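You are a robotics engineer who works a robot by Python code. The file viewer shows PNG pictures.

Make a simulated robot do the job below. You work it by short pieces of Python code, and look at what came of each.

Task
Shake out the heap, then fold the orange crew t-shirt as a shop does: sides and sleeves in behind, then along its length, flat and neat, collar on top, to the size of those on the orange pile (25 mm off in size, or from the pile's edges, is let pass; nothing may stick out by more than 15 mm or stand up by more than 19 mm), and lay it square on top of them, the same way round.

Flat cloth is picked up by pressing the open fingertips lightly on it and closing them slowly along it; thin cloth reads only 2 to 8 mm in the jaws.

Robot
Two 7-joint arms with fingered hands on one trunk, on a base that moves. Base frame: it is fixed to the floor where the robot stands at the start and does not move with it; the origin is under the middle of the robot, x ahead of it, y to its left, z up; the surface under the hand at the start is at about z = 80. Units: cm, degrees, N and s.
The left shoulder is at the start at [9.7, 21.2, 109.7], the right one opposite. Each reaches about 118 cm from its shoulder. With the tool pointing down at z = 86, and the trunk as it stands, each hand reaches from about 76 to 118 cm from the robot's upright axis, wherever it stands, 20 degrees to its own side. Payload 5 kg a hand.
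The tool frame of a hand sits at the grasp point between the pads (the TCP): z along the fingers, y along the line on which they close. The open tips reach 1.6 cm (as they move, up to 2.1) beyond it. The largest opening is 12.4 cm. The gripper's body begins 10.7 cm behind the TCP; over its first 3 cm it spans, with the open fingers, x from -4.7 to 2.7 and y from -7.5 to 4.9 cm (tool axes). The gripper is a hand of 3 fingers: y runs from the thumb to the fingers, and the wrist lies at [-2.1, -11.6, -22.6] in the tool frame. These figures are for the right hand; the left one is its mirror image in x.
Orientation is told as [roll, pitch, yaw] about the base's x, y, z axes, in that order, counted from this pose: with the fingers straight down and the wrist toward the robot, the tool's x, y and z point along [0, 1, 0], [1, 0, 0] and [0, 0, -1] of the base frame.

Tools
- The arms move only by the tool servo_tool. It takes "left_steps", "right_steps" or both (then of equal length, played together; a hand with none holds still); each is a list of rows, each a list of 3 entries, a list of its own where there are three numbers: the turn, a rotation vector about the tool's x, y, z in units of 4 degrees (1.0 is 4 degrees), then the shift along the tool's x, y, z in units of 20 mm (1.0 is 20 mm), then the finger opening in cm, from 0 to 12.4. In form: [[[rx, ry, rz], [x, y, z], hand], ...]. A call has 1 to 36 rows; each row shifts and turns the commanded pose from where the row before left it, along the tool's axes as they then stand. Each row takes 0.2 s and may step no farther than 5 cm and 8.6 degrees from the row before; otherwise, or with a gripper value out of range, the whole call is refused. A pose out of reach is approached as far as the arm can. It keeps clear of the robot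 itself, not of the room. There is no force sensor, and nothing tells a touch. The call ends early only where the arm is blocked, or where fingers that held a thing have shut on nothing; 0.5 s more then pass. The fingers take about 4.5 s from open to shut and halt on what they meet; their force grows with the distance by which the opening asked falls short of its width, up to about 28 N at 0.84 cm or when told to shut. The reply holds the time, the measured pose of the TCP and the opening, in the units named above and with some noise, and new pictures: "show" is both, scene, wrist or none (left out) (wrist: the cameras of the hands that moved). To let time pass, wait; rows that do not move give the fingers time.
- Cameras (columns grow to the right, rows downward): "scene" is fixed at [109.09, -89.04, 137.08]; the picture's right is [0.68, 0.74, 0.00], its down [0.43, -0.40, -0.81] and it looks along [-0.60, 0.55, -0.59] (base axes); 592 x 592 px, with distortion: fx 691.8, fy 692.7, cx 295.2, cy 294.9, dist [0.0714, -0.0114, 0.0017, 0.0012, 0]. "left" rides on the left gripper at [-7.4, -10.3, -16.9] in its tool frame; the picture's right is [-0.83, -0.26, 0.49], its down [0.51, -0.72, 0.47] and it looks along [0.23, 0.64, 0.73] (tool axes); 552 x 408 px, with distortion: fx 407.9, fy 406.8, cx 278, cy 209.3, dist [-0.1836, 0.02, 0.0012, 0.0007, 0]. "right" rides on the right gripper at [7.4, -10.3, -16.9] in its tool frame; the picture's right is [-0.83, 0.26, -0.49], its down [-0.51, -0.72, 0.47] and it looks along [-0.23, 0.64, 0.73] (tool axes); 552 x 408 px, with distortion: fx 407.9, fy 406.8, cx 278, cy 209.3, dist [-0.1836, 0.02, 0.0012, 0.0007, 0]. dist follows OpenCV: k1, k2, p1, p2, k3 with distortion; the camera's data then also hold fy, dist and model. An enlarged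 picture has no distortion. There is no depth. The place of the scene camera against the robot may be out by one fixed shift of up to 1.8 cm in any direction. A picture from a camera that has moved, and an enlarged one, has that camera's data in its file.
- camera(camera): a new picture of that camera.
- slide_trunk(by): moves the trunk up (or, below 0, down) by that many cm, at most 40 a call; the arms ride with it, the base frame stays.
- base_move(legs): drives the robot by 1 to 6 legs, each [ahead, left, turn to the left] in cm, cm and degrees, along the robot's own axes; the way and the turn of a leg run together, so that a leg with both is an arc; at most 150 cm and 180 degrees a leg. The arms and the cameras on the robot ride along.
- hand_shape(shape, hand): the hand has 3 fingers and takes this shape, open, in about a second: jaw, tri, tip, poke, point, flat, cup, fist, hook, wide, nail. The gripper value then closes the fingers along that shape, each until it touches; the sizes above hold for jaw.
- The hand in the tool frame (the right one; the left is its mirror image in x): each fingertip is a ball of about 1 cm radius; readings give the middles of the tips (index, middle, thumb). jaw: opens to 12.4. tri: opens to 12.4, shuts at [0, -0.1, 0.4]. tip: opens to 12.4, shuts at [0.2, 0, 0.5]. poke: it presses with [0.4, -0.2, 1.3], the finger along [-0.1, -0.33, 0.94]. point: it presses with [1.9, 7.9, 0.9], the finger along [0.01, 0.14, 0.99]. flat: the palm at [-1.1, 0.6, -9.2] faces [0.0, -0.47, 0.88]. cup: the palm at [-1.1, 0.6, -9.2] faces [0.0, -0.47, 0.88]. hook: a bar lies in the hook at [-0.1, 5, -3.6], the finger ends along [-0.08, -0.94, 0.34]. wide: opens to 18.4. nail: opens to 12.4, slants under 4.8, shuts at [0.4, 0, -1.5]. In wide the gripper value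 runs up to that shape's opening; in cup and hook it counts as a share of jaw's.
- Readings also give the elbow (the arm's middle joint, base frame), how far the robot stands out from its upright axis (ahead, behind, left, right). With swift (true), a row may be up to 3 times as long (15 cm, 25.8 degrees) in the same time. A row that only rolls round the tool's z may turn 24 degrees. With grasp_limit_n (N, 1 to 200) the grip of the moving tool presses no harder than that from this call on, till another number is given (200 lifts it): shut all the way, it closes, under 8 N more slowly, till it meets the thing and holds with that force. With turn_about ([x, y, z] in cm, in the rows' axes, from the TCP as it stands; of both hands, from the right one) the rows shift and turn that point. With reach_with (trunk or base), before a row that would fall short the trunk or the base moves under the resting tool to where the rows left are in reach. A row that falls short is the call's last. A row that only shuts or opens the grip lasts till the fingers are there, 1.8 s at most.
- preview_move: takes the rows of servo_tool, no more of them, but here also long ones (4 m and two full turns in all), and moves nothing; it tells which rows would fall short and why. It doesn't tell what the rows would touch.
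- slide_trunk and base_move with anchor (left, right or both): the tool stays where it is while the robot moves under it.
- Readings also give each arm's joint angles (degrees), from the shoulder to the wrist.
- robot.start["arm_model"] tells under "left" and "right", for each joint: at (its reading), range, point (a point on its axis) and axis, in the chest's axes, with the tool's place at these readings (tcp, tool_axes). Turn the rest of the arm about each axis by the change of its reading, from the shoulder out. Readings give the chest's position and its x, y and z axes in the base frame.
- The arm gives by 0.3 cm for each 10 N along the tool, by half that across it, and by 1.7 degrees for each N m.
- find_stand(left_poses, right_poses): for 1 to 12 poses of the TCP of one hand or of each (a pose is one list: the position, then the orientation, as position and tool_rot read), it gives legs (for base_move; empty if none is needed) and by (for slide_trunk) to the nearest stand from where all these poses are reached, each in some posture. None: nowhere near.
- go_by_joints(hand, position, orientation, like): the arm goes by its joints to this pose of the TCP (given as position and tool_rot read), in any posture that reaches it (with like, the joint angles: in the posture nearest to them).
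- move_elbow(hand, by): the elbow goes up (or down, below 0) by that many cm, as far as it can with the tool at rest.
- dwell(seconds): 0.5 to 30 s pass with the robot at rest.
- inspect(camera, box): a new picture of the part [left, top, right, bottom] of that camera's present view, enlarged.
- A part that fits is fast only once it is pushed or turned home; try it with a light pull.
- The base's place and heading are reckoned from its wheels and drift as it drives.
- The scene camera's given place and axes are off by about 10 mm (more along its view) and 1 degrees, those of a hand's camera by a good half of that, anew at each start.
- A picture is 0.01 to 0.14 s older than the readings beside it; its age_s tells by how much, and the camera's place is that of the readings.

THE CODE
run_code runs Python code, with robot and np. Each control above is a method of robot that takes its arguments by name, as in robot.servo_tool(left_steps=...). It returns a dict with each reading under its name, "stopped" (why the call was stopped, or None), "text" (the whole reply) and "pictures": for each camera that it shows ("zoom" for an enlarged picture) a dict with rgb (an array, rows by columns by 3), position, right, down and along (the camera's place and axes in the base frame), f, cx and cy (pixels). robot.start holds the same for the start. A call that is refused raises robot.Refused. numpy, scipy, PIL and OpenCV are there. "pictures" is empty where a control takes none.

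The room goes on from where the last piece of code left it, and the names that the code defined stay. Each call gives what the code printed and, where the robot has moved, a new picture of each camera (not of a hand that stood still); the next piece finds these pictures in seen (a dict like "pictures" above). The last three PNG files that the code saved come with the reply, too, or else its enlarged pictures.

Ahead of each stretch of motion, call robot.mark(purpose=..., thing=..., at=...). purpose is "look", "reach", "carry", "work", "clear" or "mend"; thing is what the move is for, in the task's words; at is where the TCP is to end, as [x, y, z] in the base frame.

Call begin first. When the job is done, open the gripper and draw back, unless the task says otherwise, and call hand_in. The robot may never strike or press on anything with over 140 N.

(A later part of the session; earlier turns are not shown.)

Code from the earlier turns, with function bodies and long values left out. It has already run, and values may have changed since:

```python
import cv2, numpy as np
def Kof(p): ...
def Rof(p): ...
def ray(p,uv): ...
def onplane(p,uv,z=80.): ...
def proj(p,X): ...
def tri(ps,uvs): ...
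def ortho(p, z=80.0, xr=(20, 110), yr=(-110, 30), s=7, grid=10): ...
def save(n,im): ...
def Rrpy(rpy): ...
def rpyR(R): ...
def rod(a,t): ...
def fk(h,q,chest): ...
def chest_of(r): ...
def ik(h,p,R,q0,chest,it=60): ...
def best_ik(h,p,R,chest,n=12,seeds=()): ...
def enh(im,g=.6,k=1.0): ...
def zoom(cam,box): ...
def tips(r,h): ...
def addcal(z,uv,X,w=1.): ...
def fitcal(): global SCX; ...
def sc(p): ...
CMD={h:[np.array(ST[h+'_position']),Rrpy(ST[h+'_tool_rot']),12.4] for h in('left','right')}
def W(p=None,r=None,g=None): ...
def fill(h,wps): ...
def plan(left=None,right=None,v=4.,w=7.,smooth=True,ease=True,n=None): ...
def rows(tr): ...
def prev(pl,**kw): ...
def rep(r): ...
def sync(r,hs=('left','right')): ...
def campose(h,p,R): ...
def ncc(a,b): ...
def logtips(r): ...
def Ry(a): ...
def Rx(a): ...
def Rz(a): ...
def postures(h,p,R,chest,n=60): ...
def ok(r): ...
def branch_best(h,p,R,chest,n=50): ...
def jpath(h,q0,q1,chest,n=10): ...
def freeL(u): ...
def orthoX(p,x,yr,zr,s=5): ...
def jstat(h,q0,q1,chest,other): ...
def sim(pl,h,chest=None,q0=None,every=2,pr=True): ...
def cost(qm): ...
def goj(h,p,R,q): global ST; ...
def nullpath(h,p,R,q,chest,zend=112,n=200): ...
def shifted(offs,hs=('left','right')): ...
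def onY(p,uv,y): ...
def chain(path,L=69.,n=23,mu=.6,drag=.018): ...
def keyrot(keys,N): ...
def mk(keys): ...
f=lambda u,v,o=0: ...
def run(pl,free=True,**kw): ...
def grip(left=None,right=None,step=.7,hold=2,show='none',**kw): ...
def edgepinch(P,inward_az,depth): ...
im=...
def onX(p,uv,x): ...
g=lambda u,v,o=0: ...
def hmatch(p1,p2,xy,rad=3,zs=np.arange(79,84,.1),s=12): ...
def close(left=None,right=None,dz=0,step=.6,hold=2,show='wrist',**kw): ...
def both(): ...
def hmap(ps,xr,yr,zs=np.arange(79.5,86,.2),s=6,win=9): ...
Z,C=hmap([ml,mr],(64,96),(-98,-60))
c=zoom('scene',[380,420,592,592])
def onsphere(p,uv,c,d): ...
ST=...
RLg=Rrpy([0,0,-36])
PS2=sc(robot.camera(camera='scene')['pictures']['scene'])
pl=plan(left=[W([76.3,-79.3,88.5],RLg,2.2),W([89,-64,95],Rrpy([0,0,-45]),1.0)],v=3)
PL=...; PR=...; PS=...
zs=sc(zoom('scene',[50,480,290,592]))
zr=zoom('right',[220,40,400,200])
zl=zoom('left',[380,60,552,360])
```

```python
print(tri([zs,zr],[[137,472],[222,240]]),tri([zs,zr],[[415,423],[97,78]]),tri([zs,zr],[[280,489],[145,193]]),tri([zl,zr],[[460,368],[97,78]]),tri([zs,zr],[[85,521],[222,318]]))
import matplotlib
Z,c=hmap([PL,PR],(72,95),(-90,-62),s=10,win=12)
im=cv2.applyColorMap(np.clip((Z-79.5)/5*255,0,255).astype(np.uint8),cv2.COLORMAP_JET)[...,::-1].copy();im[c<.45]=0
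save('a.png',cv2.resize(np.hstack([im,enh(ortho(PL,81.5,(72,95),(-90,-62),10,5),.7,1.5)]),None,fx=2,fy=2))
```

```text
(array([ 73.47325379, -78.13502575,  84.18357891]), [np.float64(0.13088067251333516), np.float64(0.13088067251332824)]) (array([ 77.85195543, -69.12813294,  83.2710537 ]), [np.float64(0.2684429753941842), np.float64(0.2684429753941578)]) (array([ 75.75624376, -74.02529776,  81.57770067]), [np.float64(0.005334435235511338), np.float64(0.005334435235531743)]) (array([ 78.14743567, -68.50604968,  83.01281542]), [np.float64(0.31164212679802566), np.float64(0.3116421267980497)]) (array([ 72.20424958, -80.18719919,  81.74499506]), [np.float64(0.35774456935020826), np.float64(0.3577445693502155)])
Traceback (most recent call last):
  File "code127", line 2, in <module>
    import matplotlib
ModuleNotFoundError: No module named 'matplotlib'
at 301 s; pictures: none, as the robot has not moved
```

```python
RLh=Rrpy([0,0,-45])
robot.mark(purpose='work',thing='far sleeve of the orange t-shirt (smooth it flat)',at=[71,-79.2,83.1])
pl=plan(left=[W([80,-77.5,88],RLh,0),W([79.3,-78.0,83.3],RLh,0)],v=3)
r=run(pl,free=False,quiet=True)
pl=plan(left=[W([71.3,-79.2,83.15],RLh,0)],v=1.5)
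r=run(pl,free=False,quiet=True)
pl=plan(left=[W([71.0,-79.0,87.5],RLh,0),W([79.5,-72.5,88.5],RLh,0)],v=3)
r=run(pl,show='both')
zs=sc(zoom('scene',[20,480,260,592]));zr=zoom('right',[220,40,400,200])
save('a.png',enh(zs['rgb'],.7,1.4));save('b.png',enh(zr['rgb'],.7,1.5))
```

```text
t 307.1 stopped None base [13.86, -34.19, -20.5] chest [17.55, -35.85, 130.31]
  left [79.56, -72.49, 88.5] [0.1, 0.0, -44.9] gap 0.0 q [93.2, 21.2, -88.4, 94.3, 41.8, -63.5, 57.3] elb [72.31, -18.72, 115.1]
  right [48.97, -82.98, 95.06] [0.1, 0.0, 9.9] gap 3.2 q [54.3, 91.2, -51.8, 134.9, 62.8, -40.6, 23.2] elb [-2.1, -102.19, 129.19]
at 307 s; pictures: scene, left, a.png, b.png
```

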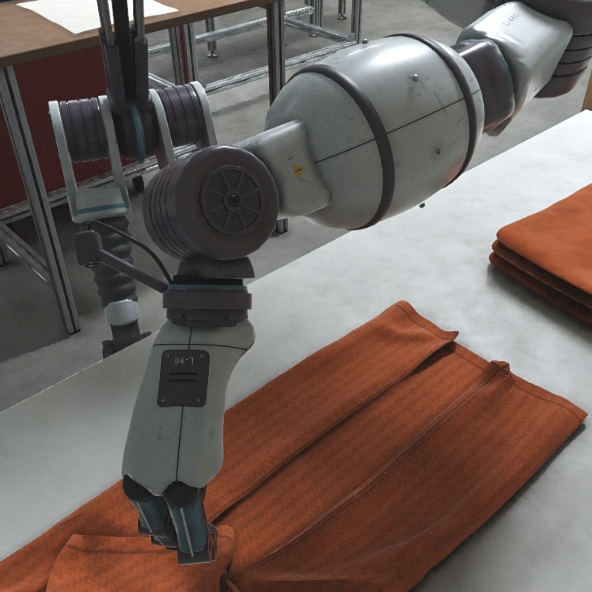

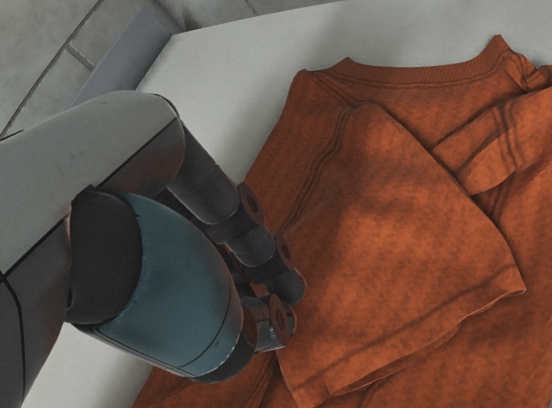

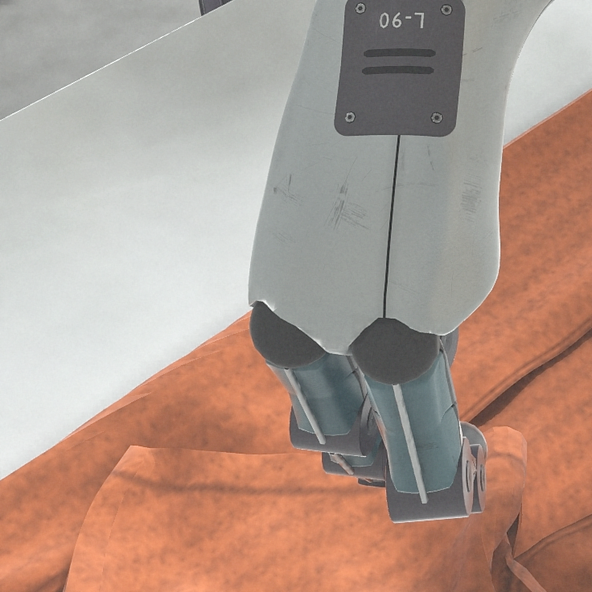

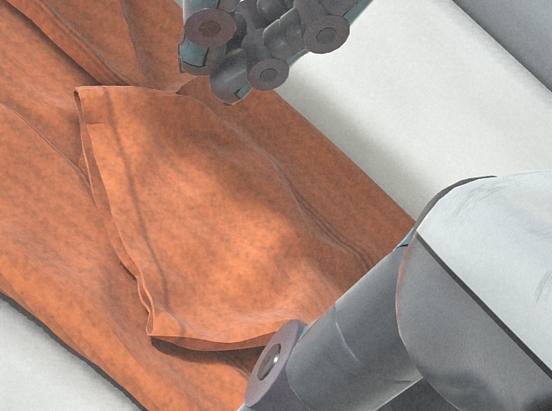

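```python
PL=r['pictures']['left'];PS=sc(r['pictures']['scene']);PR=robot.camera(camera='right')['pictures']['right']
zl=zoom('left',[430,10,552,130])
save('a.png',enh(zl['rgb'],.7,1.5));save('b.png',enh(ortho(PL,80.8,(60,100),(-102,-62),14,5),.7,1.5));save('c.png',enh(ortho(PS,80.6,(60,100),(-84,-22),12,5),.7,1.3))
```

```text
at 307 s; pictures: a.png, b.png, c.png
```

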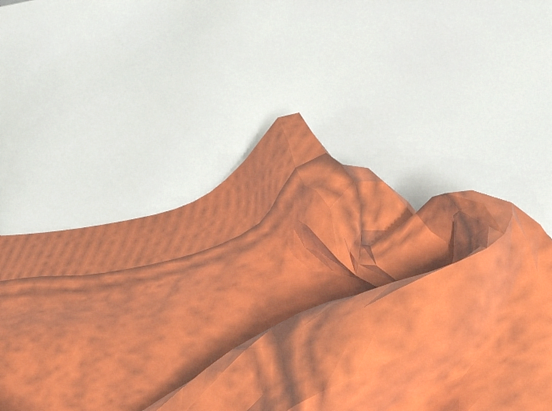

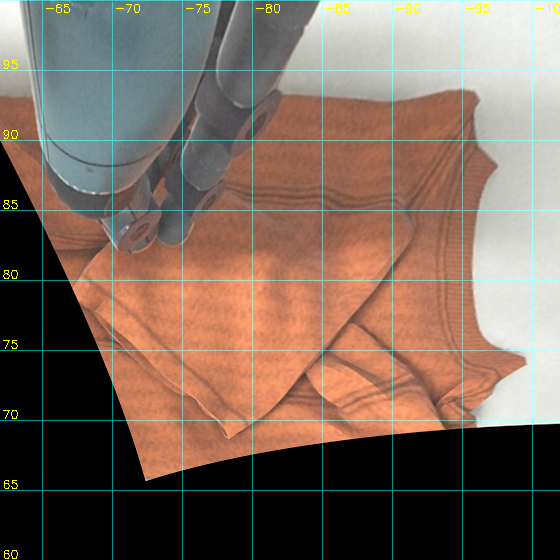

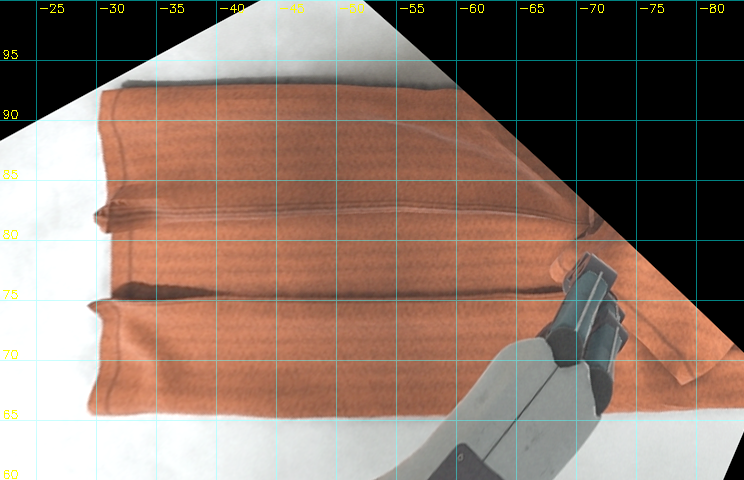

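```python
PLa=PL;zla=zl
robot.mark(purpose='reach',thing='near shoulder corner of the orange t-shirt (to smooth it)',at=[66,-88,93])
pl=plan(left=[W([82,-58,97],Rrpy([0,0,-64]),2)],right=[W([63,-88,93],Rrpy([0,0,30]),0)],v=3.3)
o=sim(pl,'right',chest_of(ST),every=3)
if ok(prev(pl)) and min(x[2][3][1] for x in o)>-106.5:
    r=run(pl,show='both');PL=r['pictures']['left'];PR=r['pictures']['right']
    u=proj(PL,[[71,-95,82]])[0];print(u)
    zl=zoom('left',[u[0]-46,u[1]-34,u[0]+46,u[1]+34]);save('a.png',enh(zl['rgb'],.7,1.5))
```

```text
0 [ 49. -83.  95.] [ 54.  91. -52. 135.  63. -41.  23.] e 0.0 elb [  -2. -102.  129.]
3 [ 56. -86.  94.] [ 58.  80. -49. 122.  77. -47.  -1.] e 0.0 elb [   4. -103.  122.]
6 [ 63. -88.  93.] [ 63.  70. -49. 109.  86. -55. -20.] e 0.0 elb [  10. -103.  117.]
rows 6 | every row is in reach
left fingertips at the last pose, as now bent (base frame): [[81.5, -59.0, 96.5], [83.7, -57.8, 96.5], [81.9, -57.3, 96.8]]
right fingertips at the last pose, as now bent (base frame): [[64.8, -86.0, 92.5], [66.0, -88.1, 92.5], [60.5, -89.4, 92.6]]
t 308.8 stopped None base [13.86, -34.19, -20.5] chest [17.52, -35.8, 130.36]
  left [82.04, -58.01, 96.99] [-0.1, -0.3, -64.1] gap 1.87 q [99.5, 41.0, -86.8, 106.2, 64.0, -53.7, 26.9] elb [71.91, -2.9, 121.69]
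  right [62.96, -88.02, 93.06] [0.0, 0.1, 30.0] gap 0.0 q [64.5, 69.9, -50.6, 109.0, 86.4, -54.2, -20.4] elb [10.31, -102.6, 117.19]
[458.11116738  21.15658882]
Traceback (most recent call last):
  File "code130", line 8, in <module>
    zl=zoom('left',[u[0]-46,u[1]-34,u[0]+46,u[1]+34]);save('a.png',enh(zl['rgb'],.7,1.5))
  File "code6", line 4, in zoom
    return robot.inspect(camera=cam,box=[int(b) for b in box])['pictures']['zoom']
           ~~~~~~~~~~~~~^^^^^^^^^^^^^^^^^^^^^^^^^^^^^^^^^^^^^^
Refused: -12 is not a number from 0 to 408
at 309 s; pictures: scene, right, left
```

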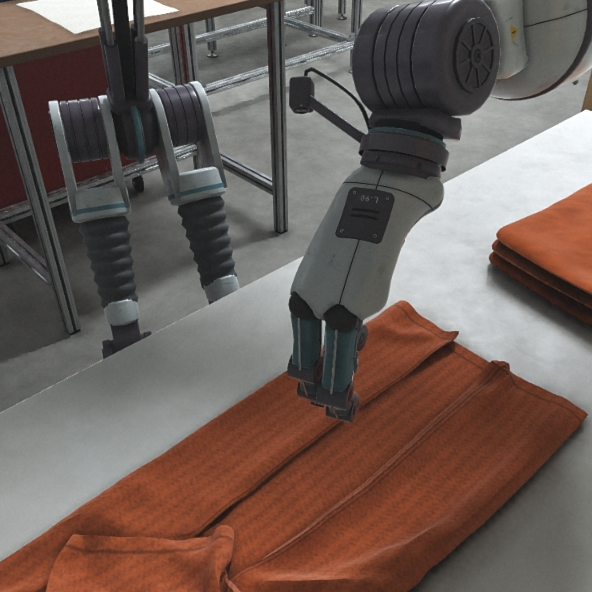

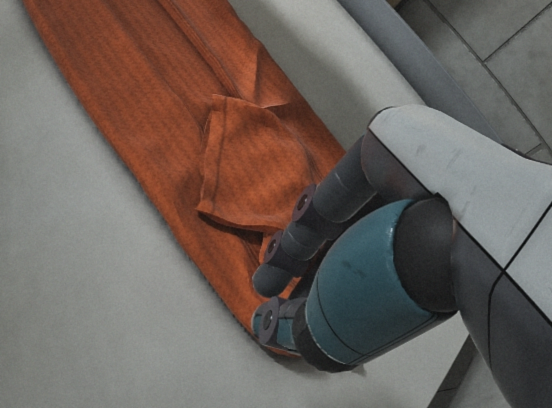

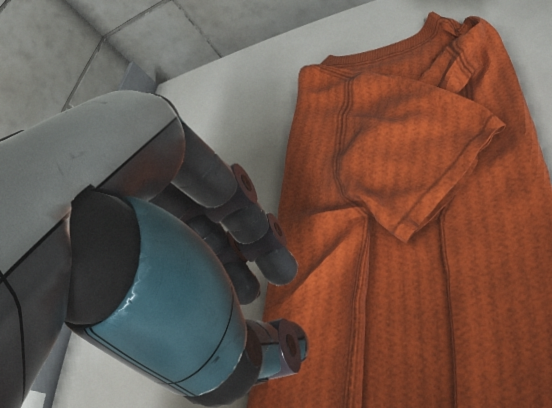

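```python
zl=zoom('left',[410,0,510,74]);save('a.png',enh(zl['rgb'],.7,1.5));save('b.png',enh(zla['rgb'],.7,1.5))
save('c.png',enh(ortho(PL,81,(60,100),(-102,-52),14,5),.7,1.5))
```

```text
at 309 s; pictures: a.png, b.png, c.png
```

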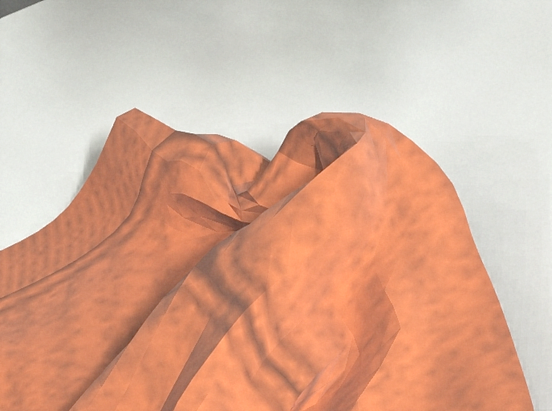

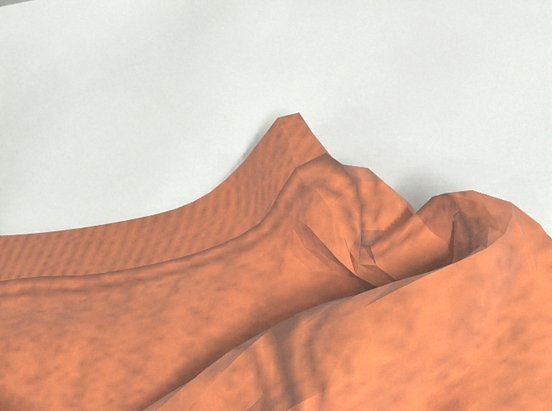

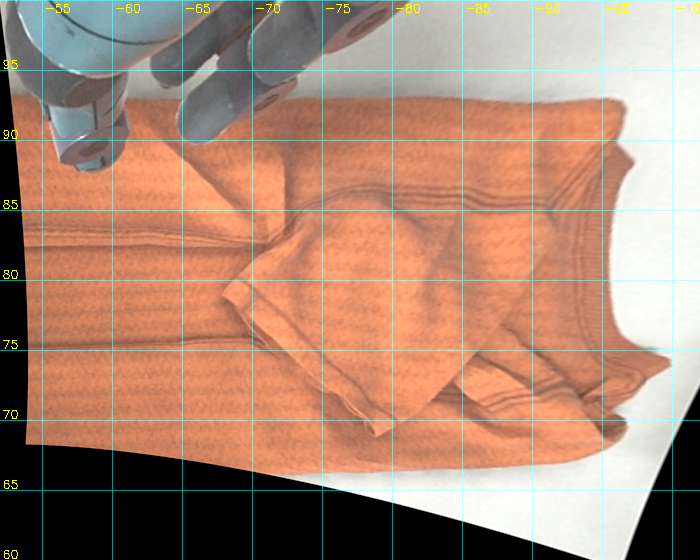

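```python
for n,a,b in [('tip',[135,108],[299,113]),('collar base',[175,131],[327,154]),('notch',[270,161],[416,213]),('pit',[235,203],[362,246]),('wall',[318,136],[455,218]),('rim',[366,122],[512,205]),('flap edge',[248,225],[375,288])]:
    X,e=tri([zl,zla],[a,b]);print(n,X.round(1),round(e[0],2))
print(tri([PL,PLa],[[301,68],[298,71]]),tri([PL,PLa],[[330,55],[349,57]]),tri([PL,PLa],[[505,125],[526,290]]))
```

```text
tip [ 73.7 -98.3  82. ] 0.1
collar base [ 72.7 -96.6  82. ] 0.12
notch [ 70.6 -95.2  81.1] 0.15
pit [ 71.6 -94.5  80.7] 0.11
wall [ 69.5 -92.9  83.1] 0.11
rim [ 68.5 -93.8  82.4] 0.02
flap edge [ 71.2 -93.   81. ] 0.3
(array([ 91.52528372, -94.07607531,  82.66178697]), [np.float64(0.06401629339297174), np.float64(0.06401629339299689)]) (array([ 88.76398283, -98.5320678 ,  79.92563495]), [np.float64(0.09530631373669082), np.float64(0.09530631373666411)]) (array([ 68.72524265, -77.9854451 ,  81.91627944]), [np.float64(0.1628488964982277), np.float64(0.16284889649820514)])
at 309 s; pictures: none, as the robot has not moved
```

```python
RRk=Rrpy([0,0,30])
robot.mark(purpose='work',thing='near shoulder corner of the orange t-shirt (smooth it flat)',at=[66.8,-97.6,82.2])
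pl=plan(right=[W([71.2,-89.3,87.5],RRk,0),W([71.6,-90.4,83.4],RRk,0)],v=2.8)
o=sim(pl,'right',chest_of(ST),every=30)
if ok(prev(pl)):
    r=run(pl,free=False,quiet=True)
    pl=plan(right=[W([69.5,-93.8,82.75],RRk,0),W([66.8,-97.6,82.3],RRk,0)],v=1.5)
    o=sim(pl,'right',chest_of(ST),every=30)
    if ok(prev(pl)) and min(x[2][3][1] for x in o)>-107:
        r=run(pl,free=False,quiet=True)
        robot.mark(purpose='clear',thing='near shoulder corner of the orange t-shirt',at=[63,-90,93])
        pl=plan(right=[W([66,-97.4,86.5],RRk,0),W([62,-89,94],Rrpy([0,0,40]),1.5)],v=3)
        r=run(pl,show='both')
        zl=zoom('left',[410,0,510,74]);save('a.png',enh(zl['rgb'],.7,1.5))
        PL=robot.camera(camera='left')['pictures']['left'];save('c.png',enh(ortho(PL,81,(60,100),(-102,-52),14,5),.7,1.5))
```

```text
0 [ 63. -88.  93.] [ 64.  70. -51. 109.  86. -54. -20.] e 0.0 elb [  10. -103.  117.]
7 [ 72. -90.  83.] [ 65.  57. -53.  91.  84. -53. -30.] e 0.0 elb [  19. -100.  110.]
rows 7 | every row is in reach
right fingertips at the last pose, as now bent (base frame): [[71.9, -89.3, 82.9], [73.0, -91.4, 82.9], [70.5, -91.0, 83.0]]
0 [ 72. -90.  83.] [ 65.  57. -53.  91.  84. -53. -30.] e 0.0 elb [  19. -100.  110.]
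7 [ 67. -98.  82.] [ 62.  62. -51.  87.  92. -52. -41.] e 0.0 elb [  14. -101.  112.]
rows 7 | every row is in reach
right fingertips at the last pose, as now bent (base frame): [[66.9, -97.0, 81.7], [67.6, -98.8, 81.8], [66.3, -98.1, 82.0]]
t 314.4 stopped None base [13.86, -34.19, -20.5] chest [17.52, -35.8, 130.32]
  left [82.01, -58.02, 96.96] [-0.2, -0.1, -64.1] gap 1.87 q [100.2, 40.9, -87.7, 106.2, 64.3, -53.3, 27.3] elb [72.02, -2.89, 122.12]
  right [61.88, -89.03, 93.98] [0.0, 0.1, 39.5] gap 1.3 q [64.6, 70.0, -48.9, 106.4, 94.9, -58.4, -34.6] elb [10.3, -102.69, 117.3]
at 314 s; pictures: scene, right, a.png, c.png
```

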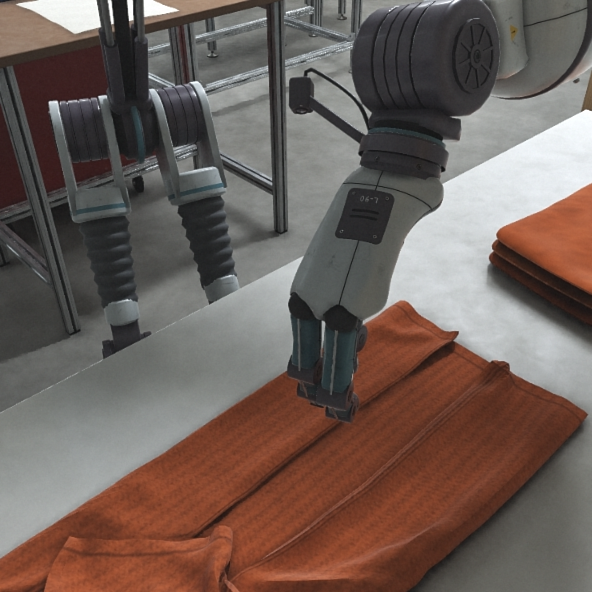

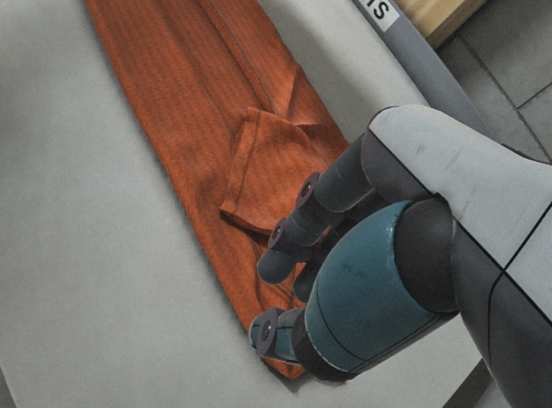

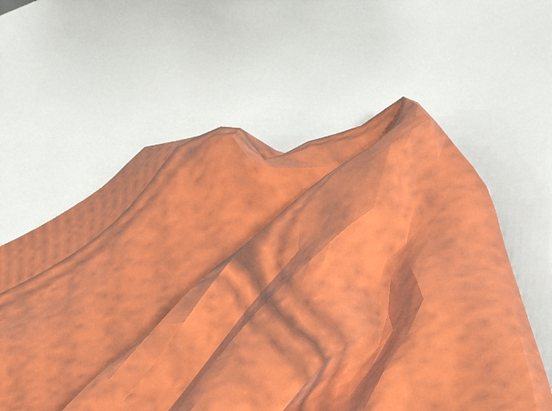

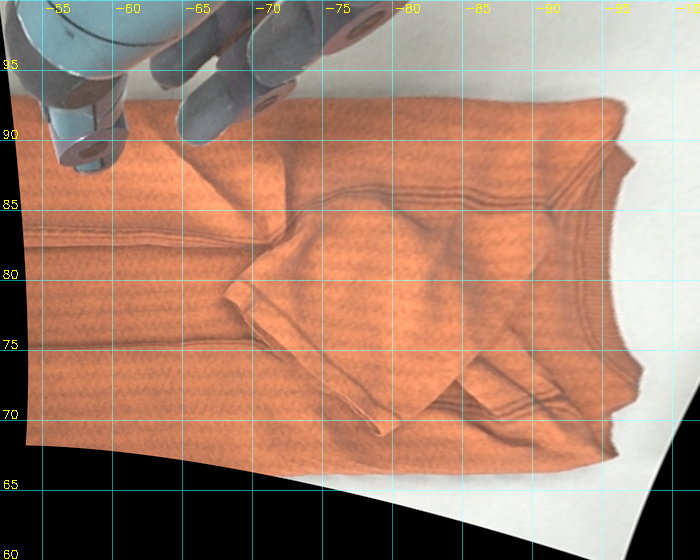

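```python
RLe=Rx(-5)@Rrpy([0,0,-80]);RRe=Rx(-3)@Rrpy([0,0,75])
robot.mark(purpose='reach',thing='hem of the orange t-shirt',at=[87.6,-31.3,81.6])
pl=plan(left=[W([86,-40,94],RLe,3.4),W([87.6,-31.6,87],RLe,3.4),W([87.6,-31.3,84],RLe,3.4)],
        right=[W([67,-46,94],RRe,3.4),W([70.3,-31.8,87],RRe,3.4),W([70.3,-31.0,84],RRe,3.4)],v=4)
o=sim(pl,'right',chest_of(ST),every=4);o2=sim(pl,'left',chest_of(ST),every=4)
r0=prev(pl)
# the fold that follows
CM={h:list(CMD[h]) for h in CMD}
RLe2=Rx(-5)@Rrpy([0,0,-75]);RRe2=Rx(-5)@Rrpy([0,0,60])
for h in CMD:CMD[h]=list(pl[h][-1])
pf=plan(left=[W([87.6,-63,110],RLe,0),W([87.9,-92.7,84],RLe2,0)],right=[W([70.3,-63,110],RRe,0),W([70.6,-92.7,84],RRe2,0)],v=4,smooth=False)
sim(pf,'right',chest_of(ST),q0=o[-1][0],every=4);sim(pf,'left',chest_of(ST),q0=o2[-1][0],every=4)
for h in CMD:CMD[h]=CM[h]
prev({h:pl[h]+pf[h][1:] for h in pl});
```

```text
0 [ 62. -89.  94.] [ 65.  70. -49. 106.  95. -58. -35.] e 0.0 elb [  10. -103.  117.]
4 [ 63. -74.  94.] [ 68.  61. -53. 116.  86. -63. -27.] e 0.0 elb [  17. -101.  113.]
8 [ 65. -59.  94.] [ 73.  46. -59. 119.  79. -70. -22.] e 0.0 elb [ 28. -96. 109.]
12 [ 67. -44.  94.] [ 77.  29. -66. 114.  75. -74. -20.] e 0.0 elb [ 39. -88. 106.]
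16 [ 70. -31.  86.] [ 74.  15. -73. 103.  64. -69. -17.] e 0.0 elb [ 44. -78. 102.]
17 [ 70. -31.  84.] [ 73.  14. -74. 102.  63. -68. -18.] e 0.0 elb [ 44. -77. 101.]
0 [ 82. -58.  97.] [100.  41. -88. 106.  64. -53.  27.] e 0.0 elb [ 72.  -3. 122.]
4 [ 83. -53.  97.] [100.  47. -88. 107.  72. -48.  15.] e 0.0 elb [ 70.   2. 122.]
8 [ 85. -46.  96.] [ 98.  55. -87. 107.  83. -44.  -3.] e 0.0 elb [ 67.   8. 122.]
12 [ 86. -39.  94.] [ 94.  61. -86. 105.  96. -42. -24.] e 0.0 elb [ 64.  12. 122.]
16 [ 88. -31.  86.] [ 87.  65. -86.  99. 104. -38. -40.] e 0.0 elb [ 61.  15. 120.]
17 [ 88. -31.  84.] [ 86.  65. -86.  98. 104. -37. -41.] e 0.0 elb [ 61.  15. 119.]
rows 17 | every row is in reach
left fingertips at the last pose, as now bent (base frame): [[87.0, -33.3, 83.8], [89.3, -33.0, 83.8], [87.1, -29.2, 83.6]]
right fingertips at the last pose, as now bent (base frame): [[69.7, -29.0, 83.6], [72.0, -29.7, 83.7], [69.7, -32.8, 83.9]]
0 [ 70. -31.  84.] [ 73.  14. -74. 102.  63. -68. -18.] e 0.0 elb [ 44. -77. 101.]
4 [ 70. -42.  93.] [ 78.  25. -67. 109.  74. -74. -21.] e 0.0 elb [ 42. -86. 106.]
8 [ 70. -55. 103.] [ 84.  35. -58. 111.  88. -80. -28.] e 0.0 elb [ 38. -93. 112.]
12 [ 70. -67. 106.] [ 84.  44. -53. 106.  96. -84. -38.] e 0.0 elb [ 32. -97. 115.]
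16 [ 70. -79.  96.] [ 76.  51. -53.  98.  94. -77. -50.] e 0.0 elb [ 25. -99. 112.]
20 [ 71. -91.  85.] [ 70.  53. -52.  83.  94. -71. -64.] e 0.0 elb [ 23. -99. 110.]
21 [ 71. -93.  84.] [ 70.  52. -52.  81.  94. -71. -66.] e 0.0 elb [ 22. -99. 110.]
0 [ 88. -31.  84.] [ 86.  65. -86.  98. 104. -37. -41.] e 0.0 elb [ 61.  15. 119.]
4 [ 88. -42.  93.] [ 95.  57. -86. 101.  95. -42. -22.] e 0.0 elb [ 66.   9. 122.]
8 [ 88. -55. 103.] [104.  45. -85.  98.  92. -49.  -9.] e 0.0 elb [ 71.   0. 125.]
12 [ 88. -67. 106.] [107.  31. -86.  88.  89. -50.  -3.] e 0.0 elb [ 74. -11. 127.]
16 [ 88. -79.  96.] [102.  16. -89.  71.  84. -43.  -2.] e 0.0 elb [ 73. -24. 121.]
20 [ 88. -91.  85.] [ 95.  -5. -88.  40.  87. -38. -14.] e 0.0 elb [ 66. -39. 116.]
21 [ 88. -93.  84.] [ 94.  -8. -87.  34.  89. -38. -19.] e 0.0 elb [ 65. -42. 115.]
rows 38 | every row is in reach
left fingertips at the last pose, as now bent (base frame): [[87.5, -94.7, 83.5], [89.8, -94.1, 83.4], [87.3, -90.6, 83.2]]
right fingertips at the last pose, as now bent (base frame): [[70.9, -90.7, 83.3], [72.9, -91.9, 83.4], [69.8, -94.3, 83.7]]
at 314 s; pictures: scene
```

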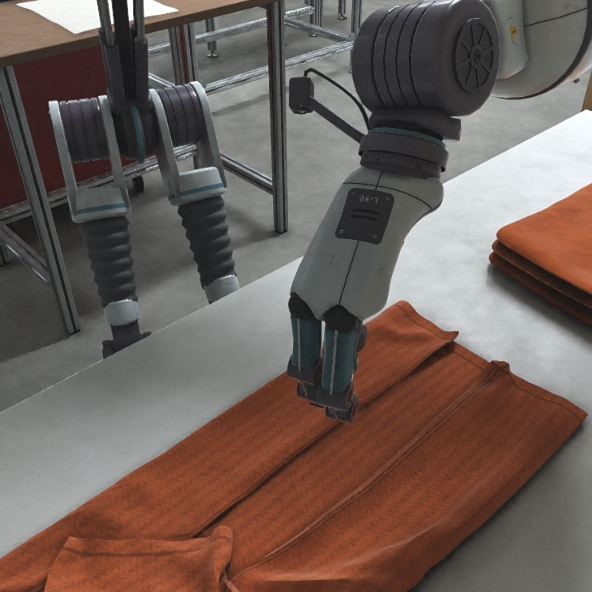

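```python
r=run(pl,free=False,show='both');print(tips(r,'left'),tips(r,'right'))
PL=r['pictures']['left'];PR=r['pictures']['right']
save('a.png',both());save('b.png',np.hstack([enh(ortho(PL,80.6,(60,100),(-50,-20),14,5),.7,1.5),enh(ortho(PR,80.6,(60,100),(-50,-20),14,5),.7,1.5)]))
```

```text
t 318.3 stopped None base [13.86, -34.2, -20.5] chest [17.47, -35.83, 130.41]
  left [87.45, -31.24, 84.14] [-1.0, -4.6, -79.8] gap 3.31 q [85.4, 64.7, -85.5, 98.5, 103.5, -37.4, -40.5] elb [61.21, 15.11, 119.52]
  right [70.04, -30.87, 84.21] [-0.8, 2.5, 75.2] gap 3.28 q [72.7, 14.5, -74.1, 102.6, 63.1, -67.9, -17.8] elb [43.9, -77.39, 100.8]
[[ 87.00632724 -33.96538965  83.82376315]
 [ 89.50523569 -33.67893605  83.82282936]
 [ 86.84384336 -28.47318893  83.53285042]] [[ 69.88957548 -28.02204043  83.57873243]
 [ 72.177391   -28.71664825  83.64596456]
 [ 69.35852068 -33.55053898  83.91067294]]
at 318 s; pictures: scene, right, left, a.png, b.png
```

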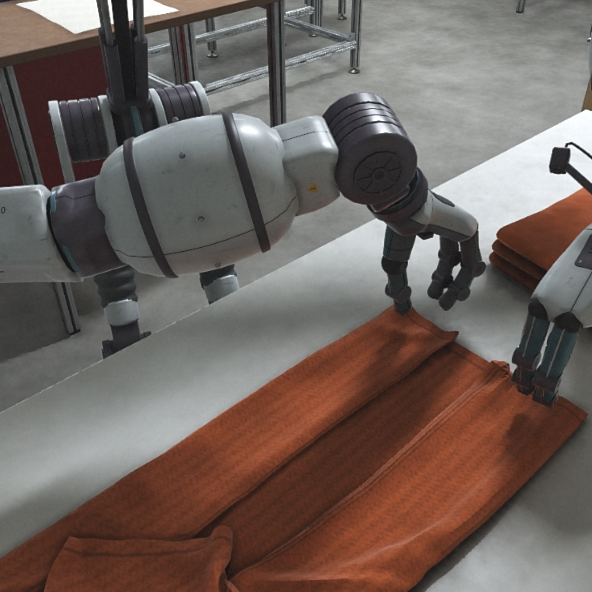

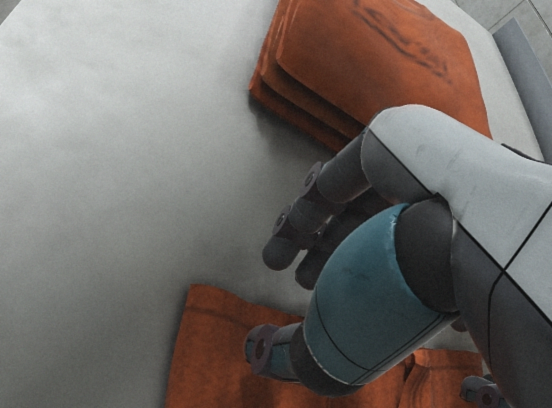

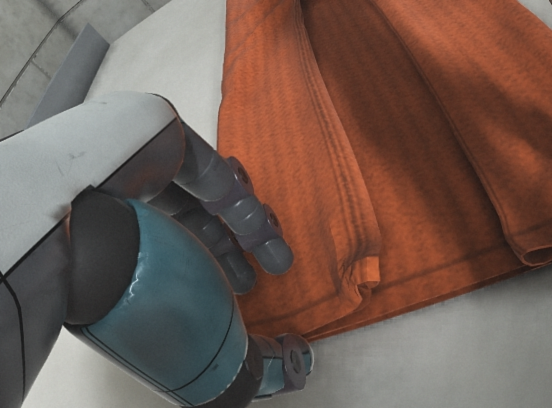

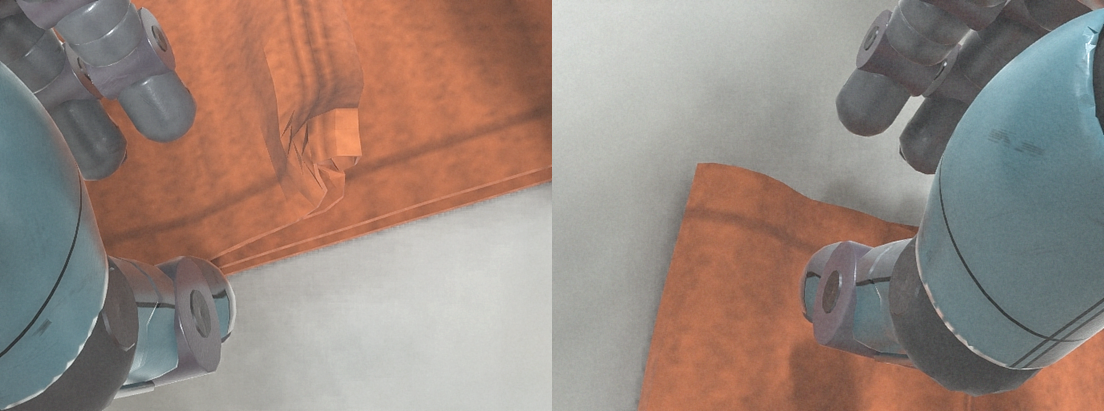

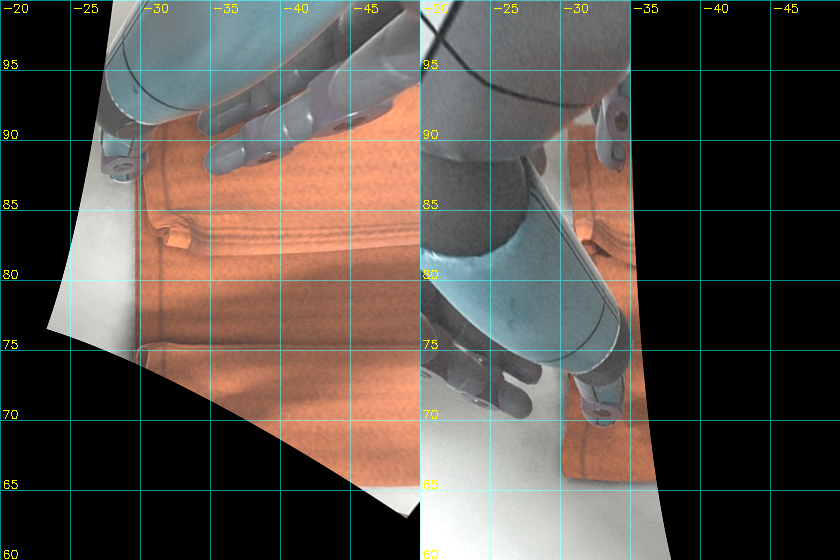

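```python
pl=plan(left=[W([87.6,-30.8,81.45],RLe,3.4)],right=[W([70.4,-31.1,81.3],RRe,3.4)],v=1.1)
for h in pl:pl[h]=pl[h]+[pl[h][-1]]
r=run(pl,free=False,show='wrist');print(tips(r,'left'),tips(r,'right'))
save('a.png',both())
```

```text
t 319.5 stopped None base [13.86, -34.19, -20.5] chest [17.43, -35.8, 130.42]
  left [87.49, -30.75, 81.92] [-0.9, -4.5, -79.8] gap 3.38 q [83.3, 64.1, -85.1, 96.9, 104.0, -36.3, -42.7] elb [61.1, 14.9, 118.51]
  right [70.09, -30.97, 81.56] [-0.9, 2.5, 75.3] gap 3.28 q [71.2, 14.6, -74.9, 100.8, 62.2, -66.1, -19.6] elb [43.11, -77.1, 99.8]
[[ 87.04715262 -33.47480415  81.59762053]
 [ 89.54601983 -33.18800681  81.60077398]
 [ 87.06204266 -28.11846808  81.37843536]] [[ 69.93545428 -28.12259876  80.92721111]
 [ 72.22441429 -28.8130076   80.99860936]
 [ 69.41390911 -33.65190824  81.26071867]]
at 320 s; pictures: scene, right, left, a.png
```

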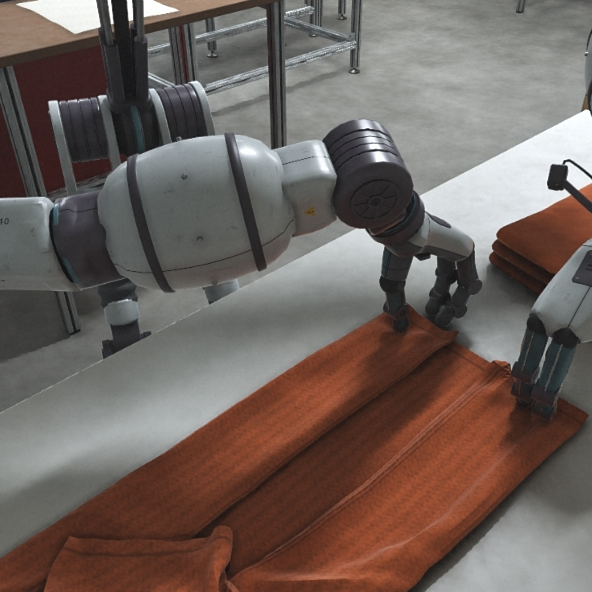

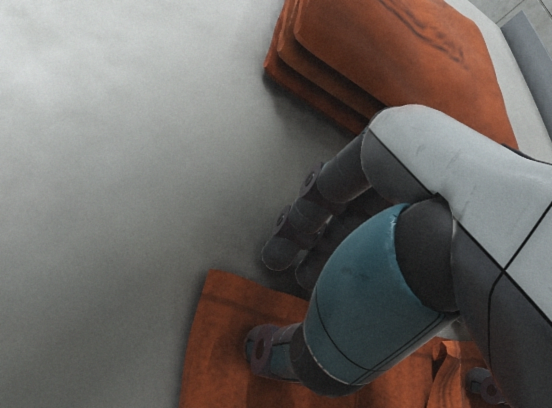

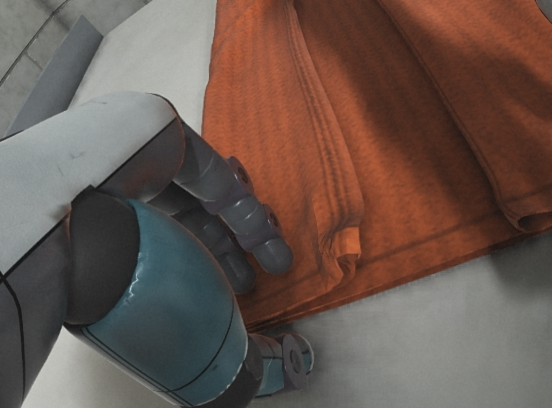

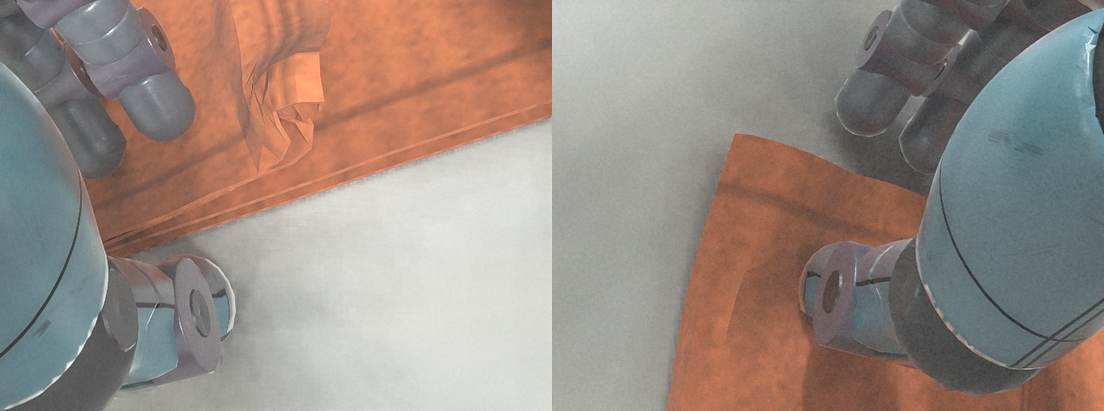

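```python
robot.mark(purpose='work',thing='orange t-shirt (fold along its length)',at=[87.9,-92.7,84])
r=close(left=[0,-0.7,0.25],right=[-0.1,-0.7,0.1],show='none',quiet=True)
pl=plan(left=[W([87.6,-36,88],RLe,0)],right=[W([70.3,-36.4,87.7],RRe,0)],v=2.2)
r=run(pl,free=False,show='both')
save('a.png',both());save('b.png',enh(zoom('scene',[340,230,592,482])['rgb'],.7,1.3))
```

```text
t 323.1 stopped None base [13.86, -34.19, -20.5] chest [17.53, -35.81, 130.33]
  left [87.41, -35.94, 88.04] [-1.0, -4.5, -79.8] gap 0.07 q [89.6, 61.9, -85.6, 100.6, 98.6, -39.6, -31.5] elb [63.2, 12.99, 120.21]
  right [70.02, -36.3, 87.89] [-0.9, 2.4, 75.2] gap 0.0 q [75.2, 20.0, -71.4, 106.6, 68.2, -69.6, -19.4] elb [42.7, -81.79, 103.1]
at 324 s; pictures: scene, right, left, a.png, b.png
```

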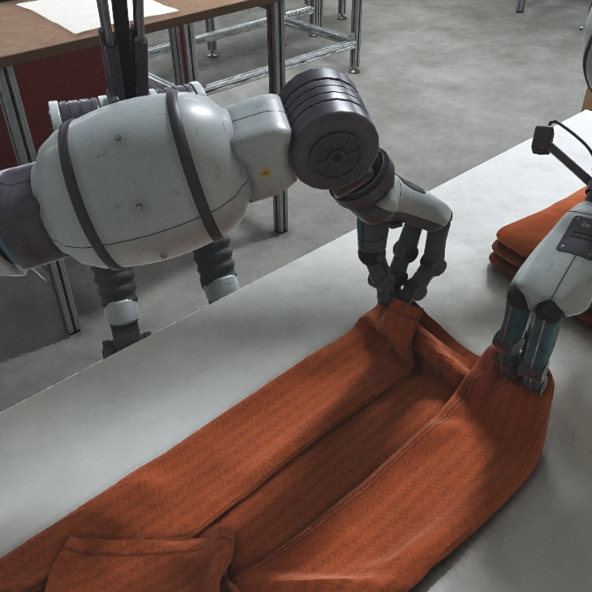

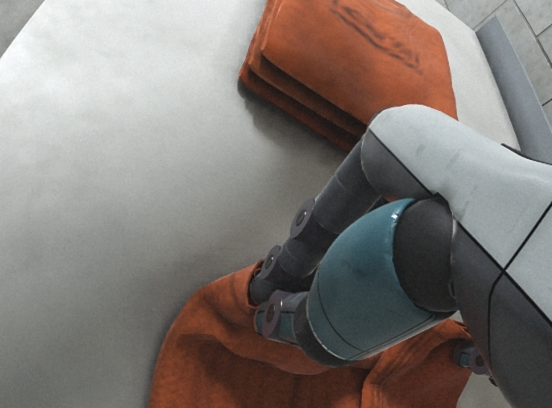

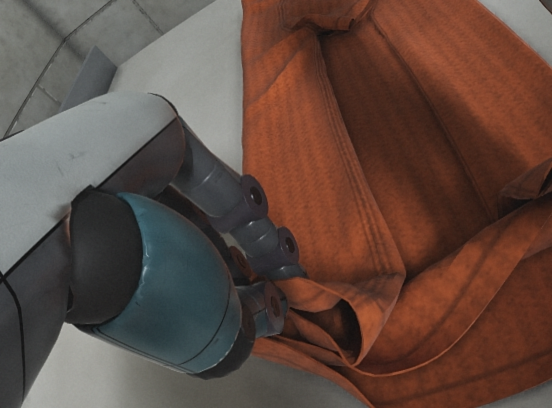

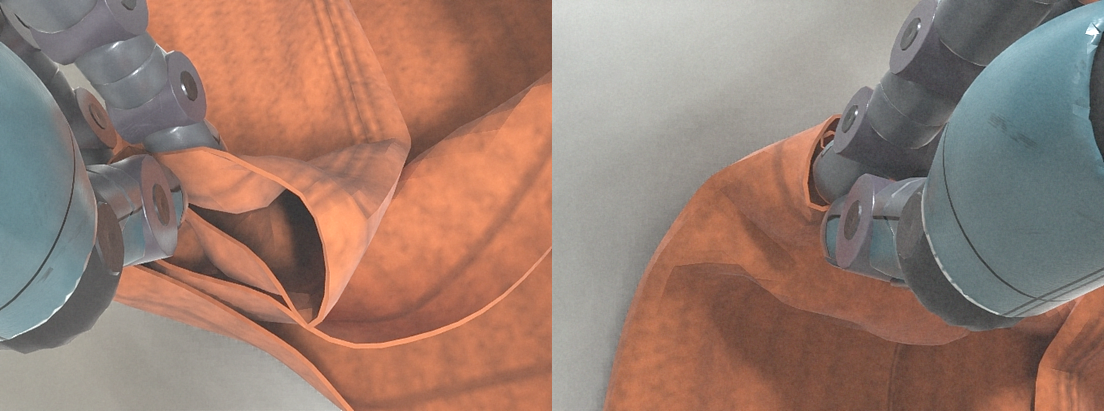

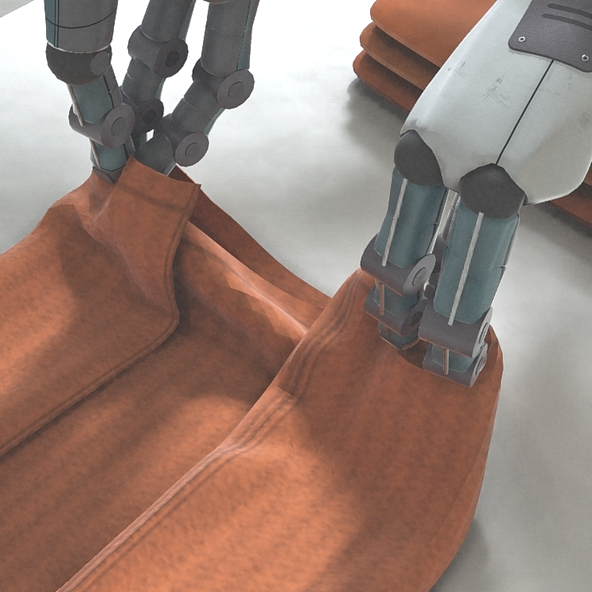

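```python
save('a.png',enh(zoom('left',[230,260,552,408])['rgb'],.7,1.3));save('b.png',enh(zoom('right',[350,290,552,408])['rgb'],.7,1.5))
```

```text
at 326 s; pictures: a.png, b.png
```

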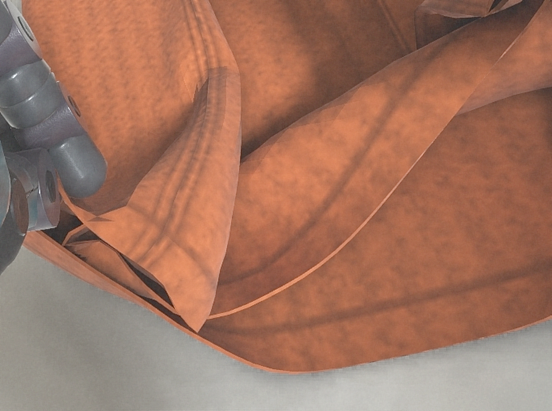

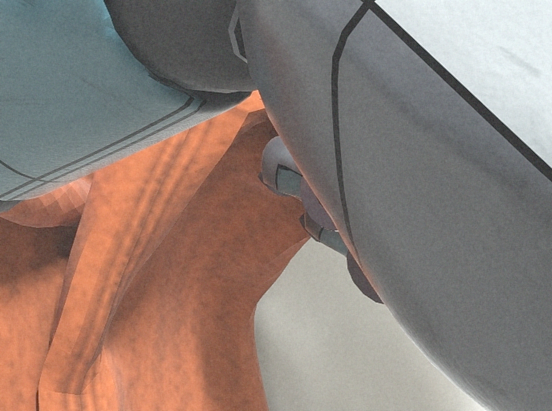

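```python
rr=robot.camera(camera='left');PL=rr['pictures']['left'];print({k:v for k,v in rr.items() if 'gap' in k or k=='time'})
save('a.png',np.hstack([enh(PL['rgb'],.7,1.3),enh(robot.camera(camera='right')['pictures']['right']['rgb'],.7,1.3)]));save('b.png',both());save('c.png',enh(zoom('scene',[340,230,592,482])['rgb'],.7,1.3))
```

```text
{}
at 326 s; pictures: a.png, b.png, c.png
```

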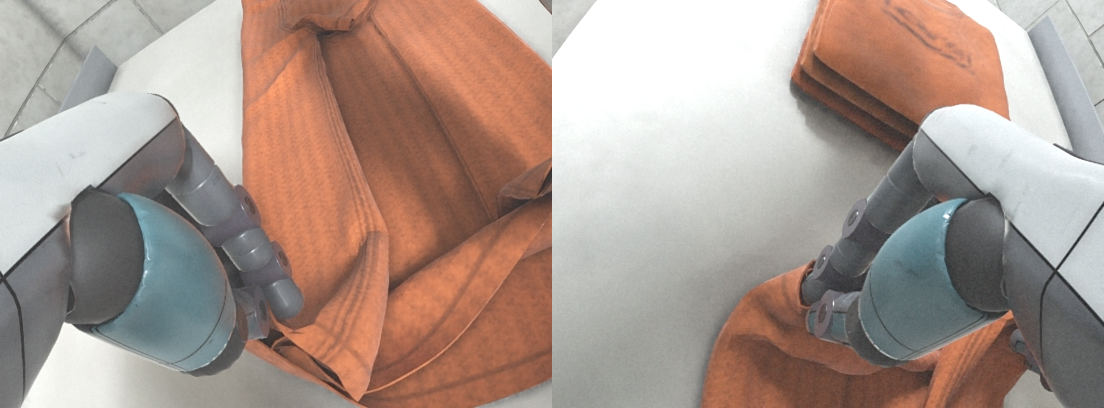

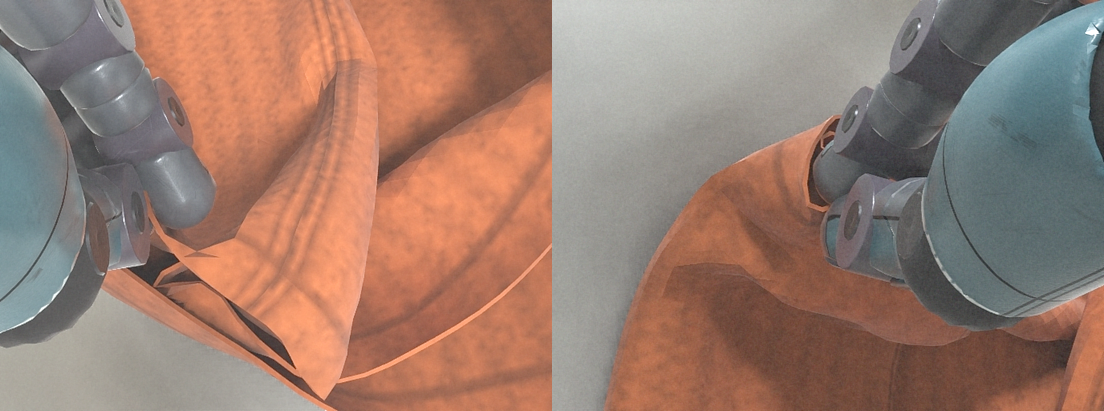

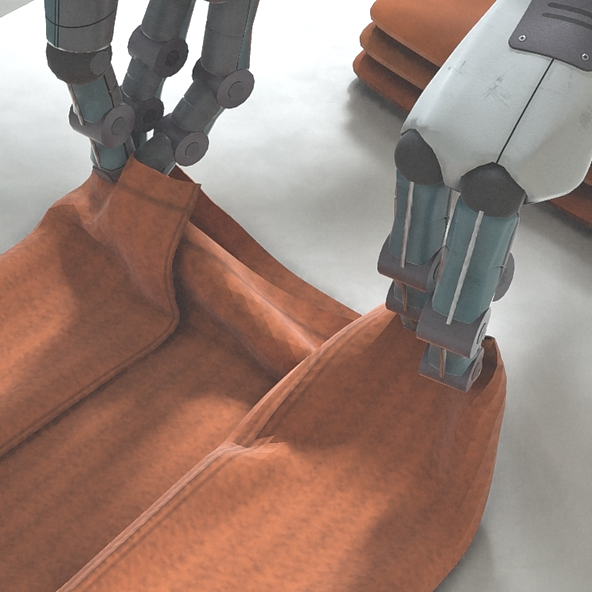

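```python
robot.mark(purpose='mend',thing='hem of the orange t-shirt (left pinch slipped; grip anew)',at=[87.6,-31.9,81.6])
pl=plan(left=[W([87.6,-30.8,82.9],RLe,0)],right=[W([70.3,-31.3,82.6],RRe,0)],v=2)
r=run(pl,free=False,quiet=True)
r=grip(left=2.2,step=.75,hold=1,quiet=True)
pl=plan(left=[W([87.6,-30.8,86],RLe,2.6),W([87.8,-31.8,85.5],RLe,5.0)],v=2)
for h in pl:pl[h]=pl[h]+[pl[h][-1]]*2
r=run(pl,free=False,show='both');print(tips(r,'left'))
PL=r['pictures']['left']
save('a.png',both());save('b.png',enh(ortho(PL,80.6,(60,100),(-50,-20),14,5),.7,1.5));save('c.png',enh(zoom('scene',[340,230,592,482])['rgb'],.7,1.3))
```

```text
t 331.9 stopped None base [13.86, -34.19, -20.5] chest [17.56, -35.83, 130.28]
  left [87.67, -31.71, 85.61] [-1.0, -4.6, -79.8] gap 4.79 q [86.8, 64.8, -85.0, 99.3, 102.8, -38.5, -38.8] elb [61.41, 15.12, 119.8]
  right [70.06, -31.12, 82.86] [-0.9, 2.5, 75.3] gap 0.0 q [72.3, 14.9, -74.6, 102.0, 62.9, -66.9, -18.6] elb [43.48, -77.6, 100.31]
[[ 87.45453858 -35.18966789  85.41535227]
 [ 89.67069635 -34.81157853  85.2873164 ]
 [ 87.07832257 -28.22531512  85.02400587]]
at 332 s; pictures: scene, right, left, a.png, b.png, c.png
```

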